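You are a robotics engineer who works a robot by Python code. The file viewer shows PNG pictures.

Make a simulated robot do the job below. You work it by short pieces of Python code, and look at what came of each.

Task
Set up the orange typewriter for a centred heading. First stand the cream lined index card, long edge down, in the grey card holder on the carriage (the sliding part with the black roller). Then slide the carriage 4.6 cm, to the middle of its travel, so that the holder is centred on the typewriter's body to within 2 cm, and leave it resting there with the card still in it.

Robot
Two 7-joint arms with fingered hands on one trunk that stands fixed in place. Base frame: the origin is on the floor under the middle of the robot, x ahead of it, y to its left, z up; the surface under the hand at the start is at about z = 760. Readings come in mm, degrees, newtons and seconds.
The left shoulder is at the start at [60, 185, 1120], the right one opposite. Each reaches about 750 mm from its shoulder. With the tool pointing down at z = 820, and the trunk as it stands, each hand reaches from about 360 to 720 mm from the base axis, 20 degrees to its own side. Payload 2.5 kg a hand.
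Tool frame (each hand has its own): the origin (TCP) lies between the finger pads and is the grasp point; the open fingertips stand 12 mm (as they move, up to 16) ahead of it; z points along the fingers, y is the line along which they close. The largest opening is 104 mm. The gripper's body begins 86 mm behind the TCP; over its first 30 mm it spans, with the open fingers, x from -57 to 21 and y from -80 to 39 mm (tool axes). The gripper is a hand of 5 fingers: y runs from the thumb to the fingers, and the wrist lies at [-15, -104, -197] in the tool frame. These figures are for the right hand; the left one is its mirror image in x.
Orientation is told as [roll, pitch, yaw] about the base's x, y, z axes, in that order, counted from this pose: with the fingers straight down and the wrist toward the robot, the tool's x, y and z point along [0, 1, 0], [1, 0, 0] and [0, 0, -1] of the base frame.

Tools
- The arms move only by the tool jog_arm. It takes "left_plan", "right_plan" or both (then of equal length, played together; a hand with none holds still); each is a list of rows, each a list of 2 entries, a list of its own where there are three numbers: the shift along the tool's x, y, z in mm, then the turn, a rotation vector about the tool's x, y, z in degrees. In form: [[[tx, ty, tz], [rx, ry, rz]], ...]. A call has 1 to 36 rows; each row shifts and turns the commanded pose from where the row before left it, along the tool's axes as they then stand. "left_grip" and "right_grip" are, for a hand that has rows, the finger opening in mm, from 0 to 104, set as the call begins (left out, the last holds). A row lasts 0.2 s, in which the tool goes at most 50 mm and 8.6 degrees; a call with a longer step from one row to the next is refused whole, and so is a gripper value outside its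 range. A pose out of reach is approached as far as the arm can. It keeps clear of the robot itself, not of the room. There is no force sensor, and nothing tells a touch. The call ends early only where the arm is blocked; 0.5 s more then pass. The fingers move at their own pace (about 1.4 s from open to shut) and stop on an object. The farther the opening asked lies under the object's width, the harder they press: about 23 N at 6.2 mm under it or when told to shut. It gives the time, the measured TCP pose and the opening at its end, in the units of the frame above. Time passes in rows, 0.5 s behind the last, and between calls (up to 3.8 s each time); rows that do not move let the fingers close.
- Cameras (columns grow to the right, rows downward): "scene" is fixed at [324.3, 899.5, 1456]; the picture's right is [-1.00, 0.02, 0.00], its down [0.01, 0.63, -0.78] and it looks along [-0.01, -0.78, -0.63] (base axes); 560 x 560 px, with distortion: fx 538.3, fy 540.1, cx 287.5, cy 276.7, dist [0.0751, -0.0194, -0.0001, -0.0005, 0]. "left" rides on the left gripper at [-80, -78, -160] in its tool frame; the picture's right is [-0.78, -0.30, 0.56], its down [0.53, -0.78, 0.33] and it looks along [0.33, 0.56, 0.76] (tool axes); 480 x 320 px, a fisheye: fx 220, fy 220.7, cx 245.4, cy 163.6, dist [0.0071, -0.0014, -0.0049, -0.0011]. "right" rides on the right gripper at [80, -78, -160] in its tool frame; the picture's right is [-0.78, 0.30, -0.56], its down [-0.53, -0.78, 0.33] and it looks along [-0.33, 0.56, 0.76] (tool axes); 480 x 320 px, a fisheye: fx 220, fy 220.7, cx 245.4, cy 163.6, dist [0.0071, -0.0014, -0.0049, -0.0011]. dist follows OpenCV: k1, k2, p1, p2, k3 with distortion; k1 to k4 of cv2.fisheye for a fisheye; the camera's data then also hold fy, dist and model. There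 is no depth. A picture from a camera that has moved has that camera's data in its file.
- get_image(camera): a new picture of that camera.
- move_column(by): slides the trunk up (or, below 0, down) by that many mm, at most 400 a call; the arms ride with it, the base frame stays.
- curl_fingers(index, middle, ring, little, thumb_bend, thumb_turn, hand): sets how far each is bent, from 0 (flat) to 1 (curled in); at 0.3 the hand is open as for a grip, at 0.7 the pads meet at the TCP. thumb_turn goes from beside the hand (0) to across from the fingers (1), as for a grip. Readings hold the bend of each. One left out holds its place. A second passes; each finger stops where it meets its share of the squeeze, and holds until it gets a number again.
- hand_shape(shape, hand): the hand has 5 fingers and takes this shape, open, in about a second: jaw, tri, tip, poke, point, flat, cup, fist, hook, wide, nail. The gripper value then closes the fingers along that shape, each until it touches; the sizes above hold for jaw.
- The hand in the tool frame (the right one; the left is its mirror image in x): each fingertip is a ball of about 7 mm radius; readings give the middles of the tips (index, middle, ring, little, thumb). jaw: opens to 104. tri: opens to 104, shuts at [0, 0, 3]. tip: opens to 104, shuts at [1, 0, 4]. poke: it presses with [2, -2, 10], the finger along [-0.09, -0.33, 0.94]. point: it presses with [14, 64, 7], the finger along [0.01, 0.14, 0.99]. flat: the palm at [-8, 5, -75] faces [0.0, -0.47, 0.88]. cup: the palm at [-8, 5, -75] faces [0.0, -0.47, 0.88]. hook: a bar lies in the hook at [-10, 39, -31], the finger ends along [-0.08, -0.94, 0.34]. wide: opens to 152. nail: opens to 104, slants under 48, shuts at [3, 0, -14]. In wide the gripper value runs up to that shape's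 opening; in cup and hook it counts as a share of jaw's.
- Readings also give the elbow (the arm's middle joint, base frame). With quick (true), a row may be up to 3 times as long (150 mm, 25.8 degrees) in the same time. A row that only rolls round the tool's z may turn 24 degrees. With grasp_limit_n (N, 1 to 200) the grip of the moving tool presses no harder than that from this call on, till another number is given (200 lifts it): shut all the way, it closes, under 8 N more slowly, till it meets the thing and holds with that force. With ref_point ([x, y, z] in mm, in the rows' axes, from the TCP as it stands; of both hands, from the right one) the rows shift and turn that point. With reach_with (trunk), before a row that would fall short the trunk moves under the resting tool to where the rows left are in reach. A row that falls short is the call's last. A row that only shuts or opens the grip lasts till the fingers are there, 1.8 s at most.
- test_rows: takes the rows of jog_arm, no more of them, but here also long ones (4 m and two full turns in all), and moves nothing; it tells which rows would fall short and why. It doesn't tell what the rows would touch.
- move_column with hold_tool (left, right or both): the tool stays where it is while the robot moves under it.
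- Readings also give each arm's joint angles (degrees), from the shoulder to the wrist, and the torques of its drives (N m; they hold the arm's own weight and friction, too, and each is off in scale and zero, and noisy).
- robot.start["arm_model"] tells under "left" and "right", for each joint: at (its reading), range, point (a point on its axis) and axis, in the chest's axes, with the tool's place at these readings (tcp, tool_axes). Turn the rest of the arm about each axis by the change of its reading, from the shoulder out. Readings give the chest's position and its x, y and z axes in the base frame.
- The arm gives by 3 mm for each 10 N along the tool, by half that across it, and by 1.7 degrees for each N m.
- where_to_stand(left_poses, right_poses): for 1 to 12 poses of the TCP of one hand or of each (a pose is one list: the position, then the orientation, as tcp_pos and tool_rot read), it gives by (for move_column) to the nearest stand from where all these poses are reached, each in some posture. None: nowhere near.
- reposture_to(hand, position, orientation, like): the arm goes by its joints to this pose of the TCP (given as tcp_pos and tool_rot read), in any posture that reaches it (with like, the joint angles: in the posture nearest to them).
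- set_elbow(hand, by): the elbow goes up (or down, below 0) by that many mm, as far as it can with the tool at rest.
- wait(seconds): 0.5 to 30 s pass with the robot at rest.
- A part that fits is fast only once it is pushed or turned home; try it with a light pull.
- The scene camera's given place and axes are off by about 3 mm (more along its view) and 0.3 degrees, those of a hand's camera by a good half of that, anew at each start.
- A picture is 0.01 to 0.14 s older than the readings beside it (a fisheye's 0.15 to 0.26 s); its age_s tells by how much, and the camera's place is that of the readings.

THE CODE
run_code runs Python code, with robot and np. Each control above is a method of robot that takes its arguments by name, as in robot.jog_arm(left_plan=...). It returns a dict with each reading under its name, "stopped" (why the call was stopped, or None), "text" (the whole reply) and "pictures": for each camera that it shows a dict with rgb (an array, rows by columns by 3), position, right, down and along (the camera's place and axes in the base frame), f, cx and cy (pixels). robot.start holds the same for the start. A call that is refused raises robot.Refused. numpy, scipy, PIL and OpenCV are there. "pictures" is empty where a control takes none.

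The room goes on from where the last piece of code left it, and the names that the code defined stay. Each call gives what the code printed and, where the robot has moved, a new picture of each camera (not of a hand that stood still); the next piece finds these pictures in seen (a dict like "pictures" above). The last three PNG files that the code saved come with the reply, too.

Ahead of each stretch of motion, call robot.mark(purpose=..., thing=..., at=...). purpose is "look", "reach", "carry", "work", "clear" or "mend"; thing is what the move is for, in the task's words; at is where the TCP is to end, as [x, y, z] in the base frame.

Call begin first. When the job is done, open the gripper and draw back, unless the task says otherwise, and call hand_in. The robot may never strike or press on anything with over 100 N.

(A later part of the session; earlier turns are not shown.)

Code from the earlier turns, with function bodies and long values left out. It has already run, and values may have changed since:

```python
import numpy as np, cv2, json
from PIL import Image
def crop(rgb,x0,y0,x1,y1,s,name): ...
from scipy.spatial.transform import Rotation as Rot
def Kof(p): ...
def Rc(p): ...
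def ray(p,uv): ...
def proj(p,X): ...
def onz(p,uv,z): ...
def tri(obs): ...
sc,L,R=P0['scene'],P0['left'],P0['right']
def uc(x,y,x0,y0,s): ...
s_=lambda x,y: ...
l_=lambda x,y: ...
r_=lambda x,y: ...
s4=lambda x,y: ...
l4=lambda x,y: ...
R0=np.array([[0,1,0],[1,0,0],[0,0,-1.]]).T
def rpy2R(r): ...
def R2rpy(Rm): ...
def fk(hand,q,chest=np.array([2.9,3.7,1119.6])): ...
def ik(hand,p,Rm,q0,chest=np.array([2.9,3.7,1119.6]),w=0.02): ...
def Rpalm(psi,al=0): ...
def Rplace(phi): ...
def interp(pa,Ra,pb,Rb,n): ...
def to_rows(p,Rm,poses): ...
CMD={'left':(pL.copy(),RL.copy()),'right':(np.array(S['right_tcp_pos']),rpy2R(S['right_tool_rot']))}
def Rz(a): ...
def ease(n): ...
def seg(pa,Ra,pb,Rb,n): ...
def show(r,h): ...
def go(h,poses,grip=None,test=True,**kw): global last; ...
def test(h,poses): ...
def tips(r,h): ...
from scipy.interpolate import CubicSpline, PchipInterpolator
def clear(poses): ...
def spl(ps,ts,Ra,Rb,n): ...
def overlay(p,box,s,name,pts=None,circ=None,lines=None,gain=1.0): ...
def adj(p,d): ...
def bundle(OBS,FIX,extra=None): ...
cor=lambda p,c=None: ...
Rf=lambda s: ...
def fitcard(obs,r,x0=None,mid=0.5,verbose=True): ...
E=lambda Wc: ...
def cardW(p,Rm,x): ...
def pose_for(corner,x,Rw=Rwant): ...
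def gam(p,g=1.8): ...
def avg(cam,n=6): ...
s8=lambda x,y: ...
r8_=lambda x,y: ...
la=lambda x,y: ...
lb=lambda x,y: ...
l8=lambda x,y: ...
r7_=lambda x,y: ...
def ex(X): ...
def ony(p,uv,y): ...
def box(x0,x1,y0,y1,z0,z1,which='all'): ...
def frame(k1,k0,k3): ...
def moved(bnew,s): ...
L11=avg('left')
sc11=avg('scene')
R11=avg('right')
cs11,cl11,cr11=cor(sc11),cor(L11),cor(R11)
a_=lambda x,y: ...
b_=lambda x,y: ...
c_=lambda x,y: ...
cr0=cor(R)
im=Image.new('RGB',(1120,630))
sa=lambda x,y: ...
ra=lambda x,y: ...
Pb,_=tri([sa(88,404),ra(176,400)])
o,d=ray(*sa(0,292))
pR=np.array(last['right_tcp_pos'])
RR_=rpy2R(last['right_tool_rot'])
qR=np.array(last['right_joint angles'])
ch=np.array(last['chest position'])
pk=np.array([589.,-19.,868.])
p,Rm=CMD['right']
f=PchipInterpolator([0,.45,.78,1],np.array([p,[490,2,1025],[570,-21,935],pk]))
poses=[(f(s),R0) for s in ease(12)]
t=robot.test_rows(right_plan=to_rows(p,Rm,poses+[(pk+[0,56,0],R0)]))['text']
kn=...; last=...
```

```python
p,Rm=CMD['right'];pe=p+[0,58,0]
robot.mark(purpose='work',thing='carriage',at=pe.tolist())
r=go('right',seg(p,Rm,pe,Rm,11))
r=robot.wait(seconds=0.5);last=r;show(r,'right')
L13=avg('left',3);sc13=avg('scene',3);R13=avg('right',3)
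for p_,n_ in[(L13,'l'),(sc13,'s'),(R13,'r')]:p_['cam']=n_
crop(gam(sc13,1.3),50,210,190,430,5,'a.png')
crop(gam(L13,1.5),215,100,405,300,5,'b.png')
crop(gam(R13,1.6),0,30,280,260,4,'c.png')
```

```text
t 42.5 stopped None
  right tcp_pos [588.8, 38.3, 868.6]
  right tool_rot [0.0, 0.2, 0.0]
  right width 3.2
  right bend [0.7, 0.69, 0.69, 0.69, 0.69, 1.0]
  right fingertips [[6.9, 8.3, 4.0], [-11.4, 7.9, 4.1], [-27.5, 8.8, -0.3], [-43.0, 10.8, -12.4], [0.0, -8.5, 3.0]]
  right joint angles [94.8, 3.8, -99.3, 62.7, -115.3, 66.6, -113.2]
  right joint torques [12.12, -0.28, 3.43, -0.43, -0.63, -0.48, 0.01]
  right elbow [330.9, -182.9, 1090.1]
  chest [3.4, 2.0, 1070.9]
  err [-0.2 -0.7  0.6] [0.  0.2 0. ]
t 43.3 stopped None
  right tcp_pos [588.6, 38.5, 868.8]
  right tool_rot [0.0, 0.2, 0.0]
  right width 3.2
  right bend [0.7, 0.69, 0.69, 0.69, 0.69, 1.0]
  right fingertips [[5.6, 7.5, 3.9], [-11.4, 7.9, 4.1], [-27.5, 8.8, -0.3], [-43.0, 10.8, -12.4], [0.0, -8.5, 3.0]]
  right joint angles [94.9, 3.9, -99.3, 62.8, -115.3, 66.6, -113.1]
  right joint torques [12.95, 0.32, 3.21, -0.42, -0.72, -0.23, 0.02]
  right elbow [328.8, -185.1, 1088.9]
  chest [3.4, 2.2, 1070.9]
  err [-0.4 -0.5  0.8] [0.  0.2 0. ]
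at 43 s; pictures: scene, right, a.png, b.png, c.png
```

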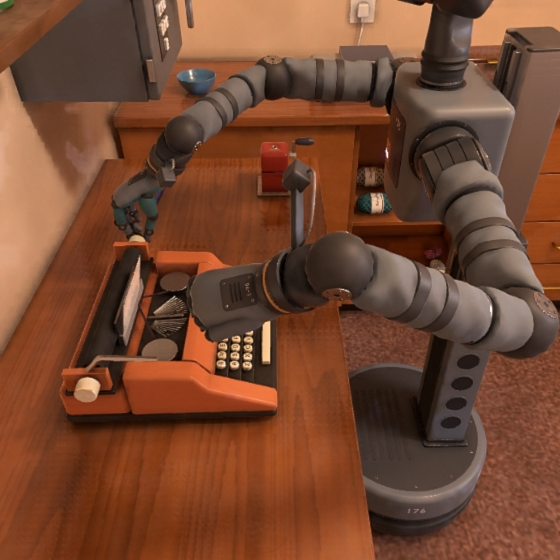

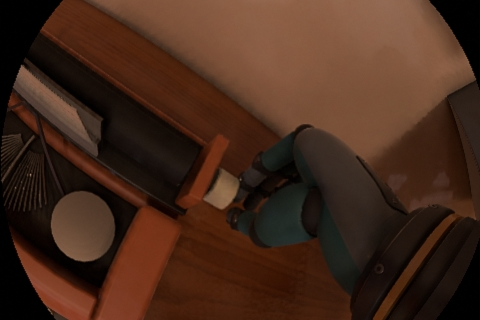

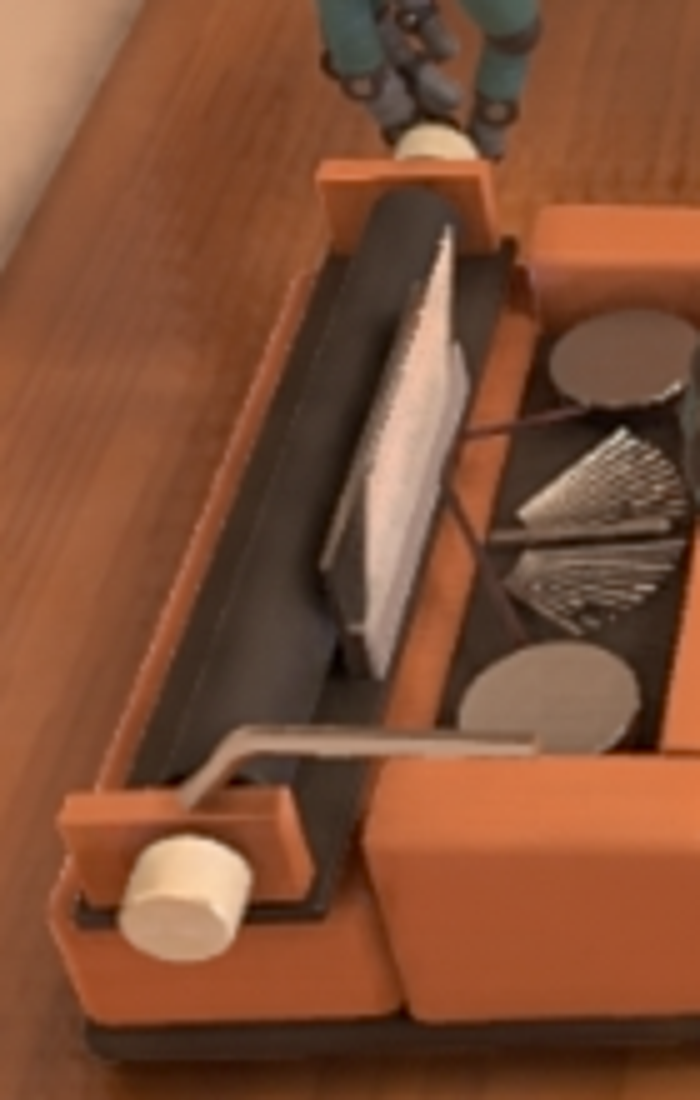

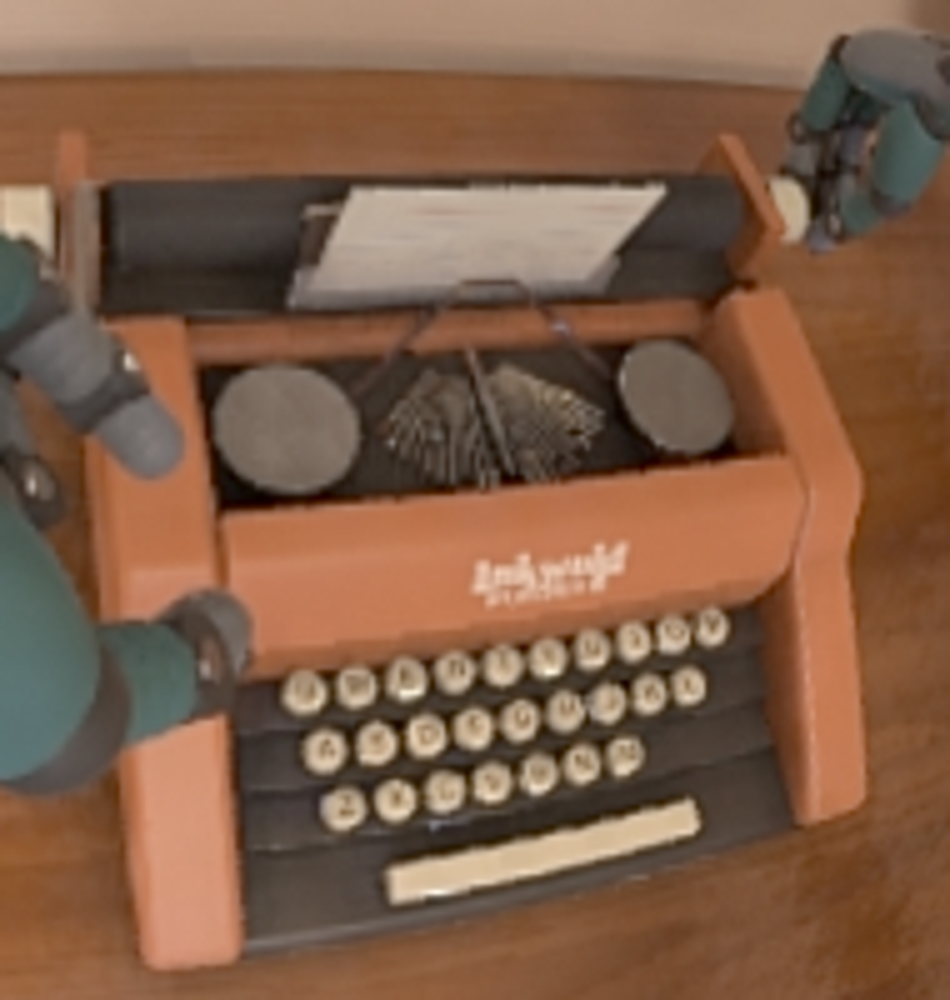

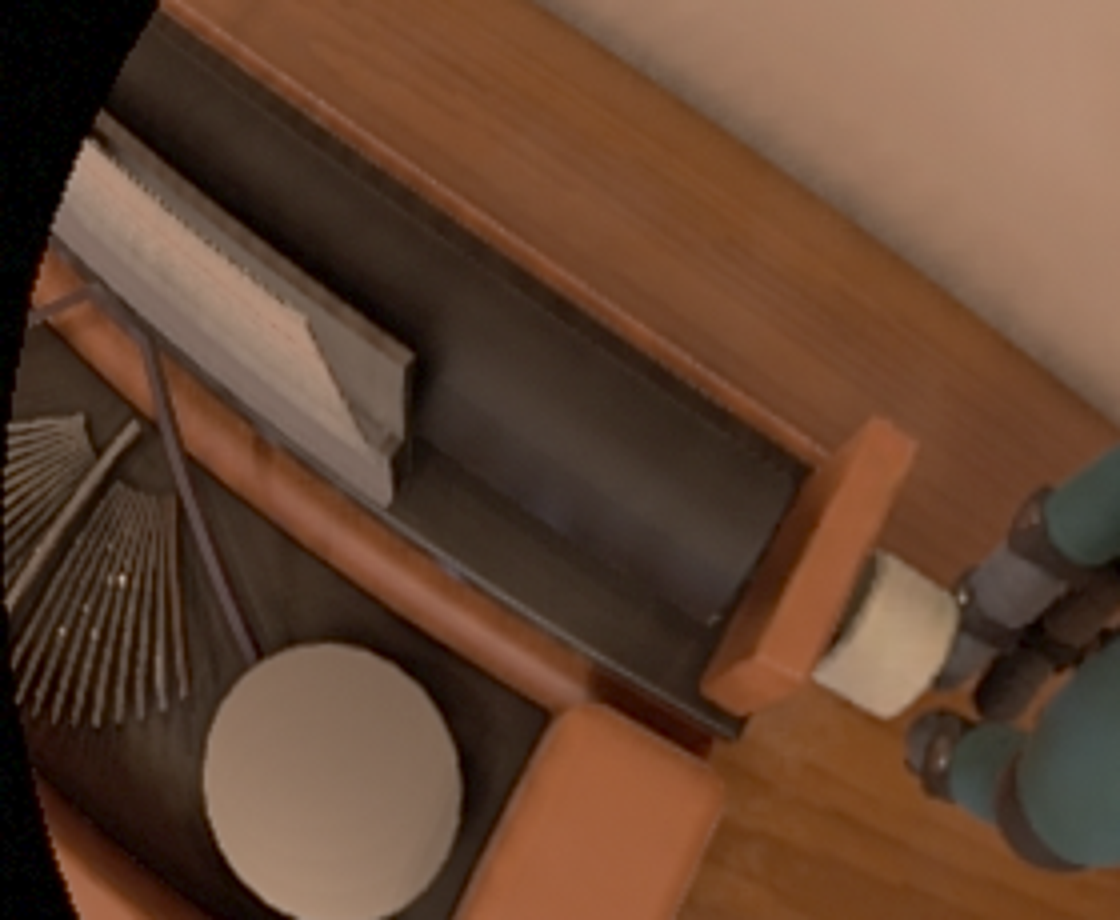

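```python
cs13,cl13,cr13=cor(sc13),cor(L13),cor(R13)
a_=lambda x,y:(cs13,uc(x,y,50,210,5));b_=lambda x,y:(cl13,uc(x,y,215,100,5));c_=lambda x,y:(cr13,uc(x,y,0,30,4))
print('k2',tri([a_(366,478),b_(352,186)]))
print('k3',tri([a_(449,222),b_(668,186),c_(305,315)]))
print('k1',onz(*b_(305,292),849).round(1),'k0',onz(*b_(590,283),849).round(1))
bl=tri([a_(385,680),b_(289,307)]);br=tri([b_(603,293),c_(388,508)]);print('lip',bl,br,'centre',(bl[0][1]+br[0][1])/2)
print('Rplate',tri([a_(318,160),b_(733,133),c_(915,443)]),'was y 31.0')
print('spools',tri([a_(549,698),b_(287,428)]),tri([b_(676,397),c_(333,783)]))
print('cheeks',tri([a_(363,838),b_(93,322)])[0],tri([a_(541,205),b_(782,289),c_(722,772)])[0])
```

```text
k2 (array([557.1, 301. , 926.9]), array([ 0.1,  0.2,  0.1, -0.3]))
k3 (array([555.6, 170.6, 922.7]), array([ 2. ,  0.9,  0.9,  1.5,  0.5, -1. ]))
k1 [572.2 299.8 849. ] k0 [570.7 170.4 849. ]
lip (array([564.6, 307.9, 850.1]), array([ 0.1,  0.1,  0. , -0.1])) (array([563.4, 163.9, 846.8]), array([ 0.7,  1.2,  0.1, -0.5])) centre 235.89999999999998
Rplate (array([629. ,  75.6, 880.8]), array([ 1.7,  1.6,  0.6,  1.2,  1. , -1.2])) was y 31.0
spools (array([511.8, 318.4, 850.4]), array([ 0.6,  0.5,  0.2, -0.9])) (array([510.9, 144.6, 843.2]), array([ 1.1,  1.1,  0. , -0.6]))
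cheeks [550.6 386.1 866.6] [549.5  79.4 864.9]
at 43 s; pictures: none, as the robot has not moved
```

```python
p,Rm=CMD['right'];pend=np.array([480.,-25.,1000.])
robot.mark(purpose='clear',thing='carriage',at=pend.tolist())
f=PchipInterpolator([0,.18,.5,1],np.array([p,p+[0,-20,6],p+[-22,-48,62],pend]))
r=go('right',[(f(s),Rm) for s in ease(9)],grip=104)
r=robot.wait(seconds=1.5);last=r
L14=avg('left',3);sc14=avg('scene',3);R14=avg('right',3)
for p_,n_ in[(L14,'l'),(sc14,'s'),(R14,'r')]:p_['cam']=n_
crop(gam(sc14,1.3),50,210,190,430,5,'a.png')
crop(gam(L14,1.5),215,100,405,300,5,'b.png')
crop(gam(R14,1.6),20,0,260,200,4.5,'c.png')
print(np.abs(sc14['rgb'][250:400,60:170].astype(int)-sc13['rgb'][250:400,60:170]).mean())
```

```text
t 45.7 stopped None
  right tcp_pos [480.6, -25.6, 999.7]
  right tool_rot [0.1, 0.0, 0.0]
  right width 97.5
  right bend [0.3, 0.3, 0.3, 0.31, 0.35, 0.97]
  right fingertips [[5.6, 58.5, 2.7], [-11.0, 59.3, 4.2], [-27.2, 59.6, 0.2], [-42.9, 56.3, -19.7], [0.2, -59.5, 2.1]]
  right joint angles [112.9, 25.8, -90.8, 100.9, -104.0, 85.6, -104.1]
  right joint torques [9.61, -0.33, 3.66, -1.81, -0.74, -0.19, -0.05]
  right elbow [291.2, -283.4, 1169.8]
  chest [3.0, 1.6, 1070.9]
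  err [ 0.6 -0.6 -0.3] [0.1 0.  0. ]
2.3417575757575757
at 51 s; pictures: scene, right, a.png, b.png, c.png
```

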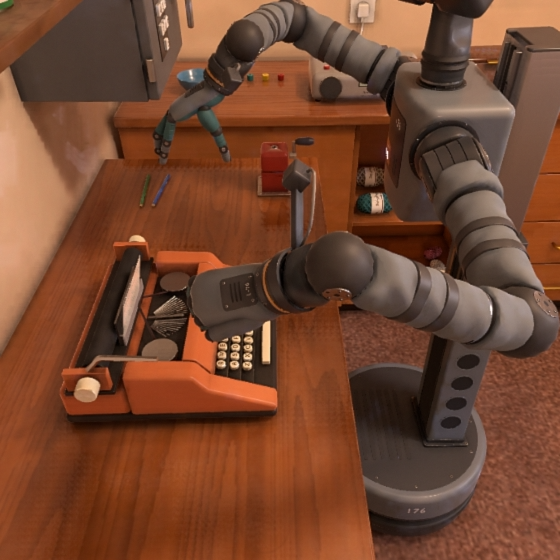

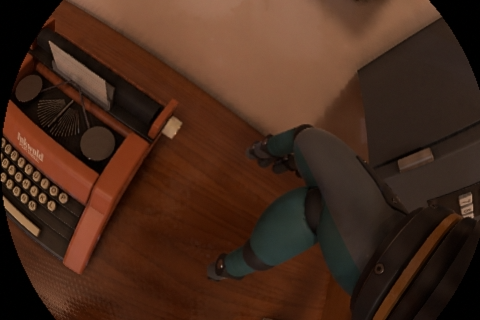

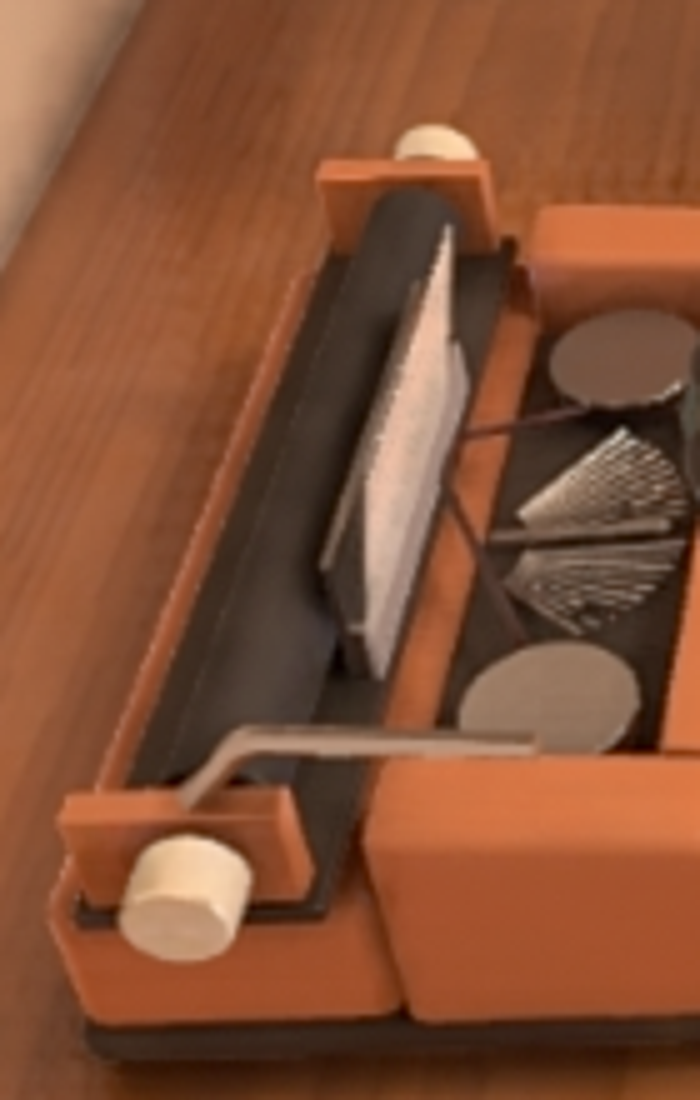

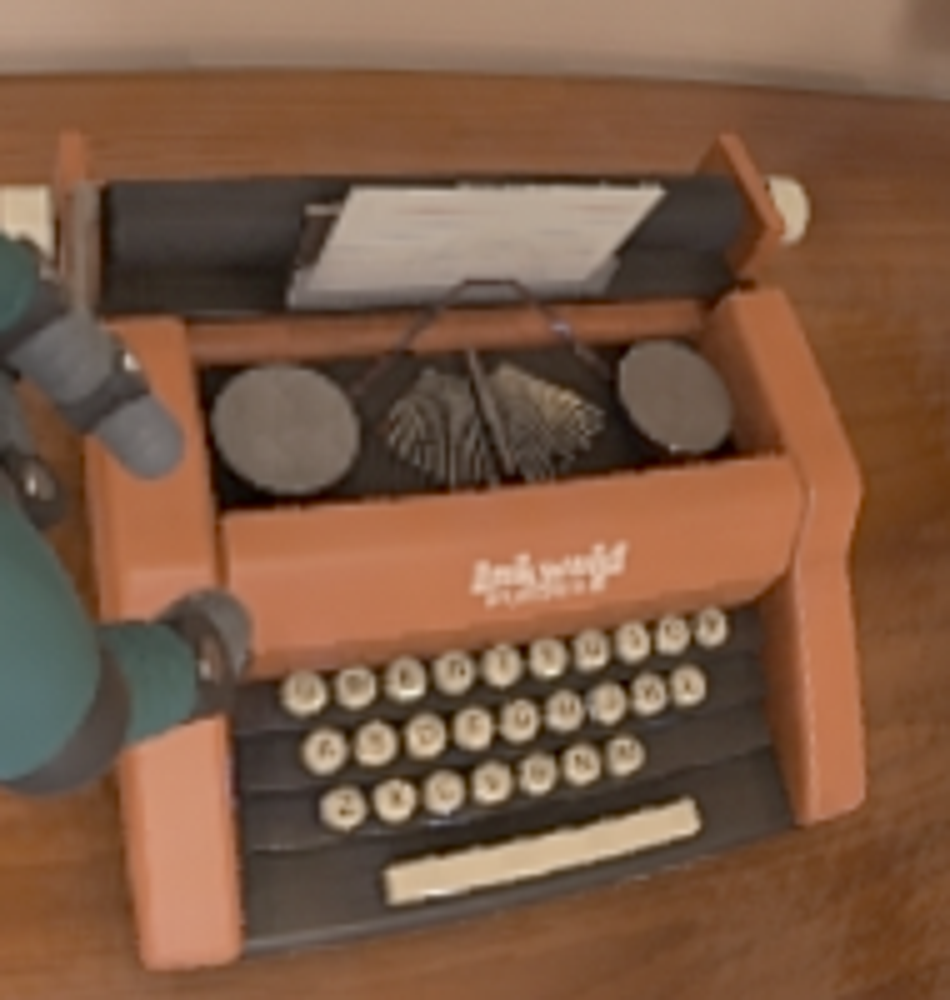

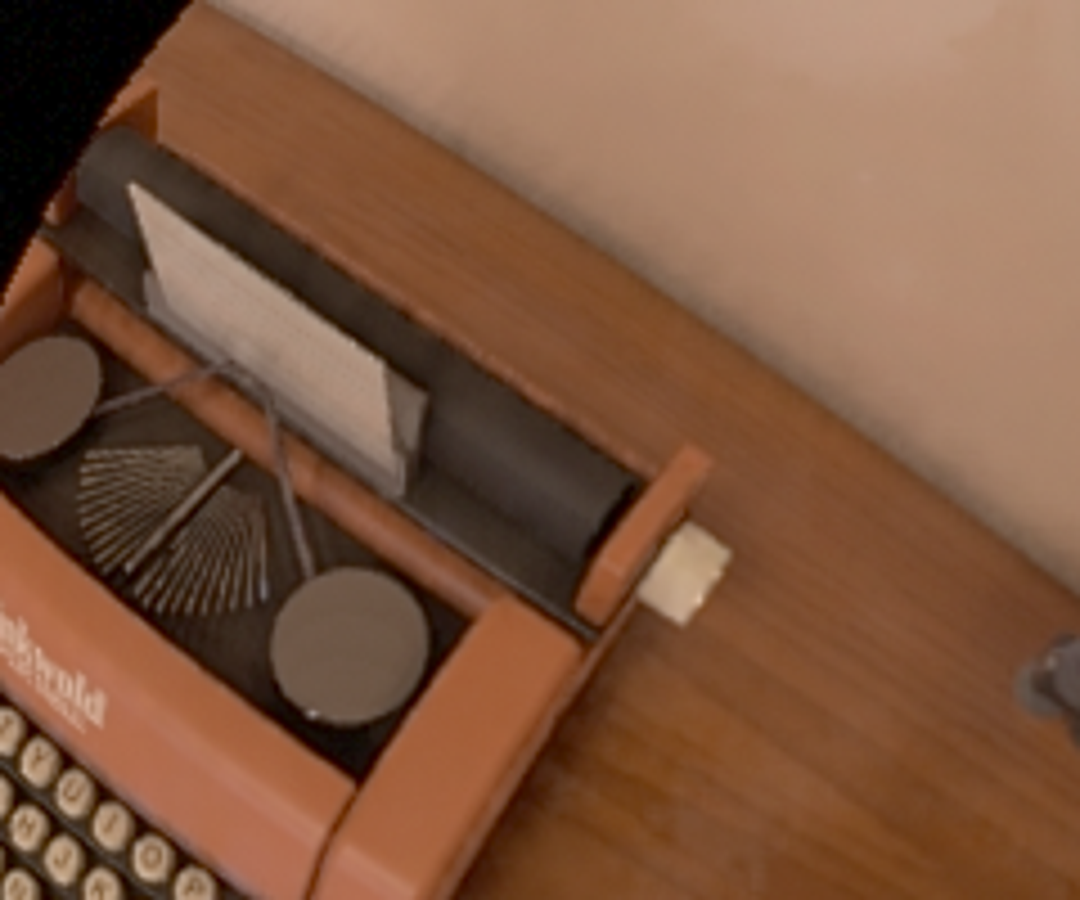

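Request:
hand_in()

```text
Handed in.
```

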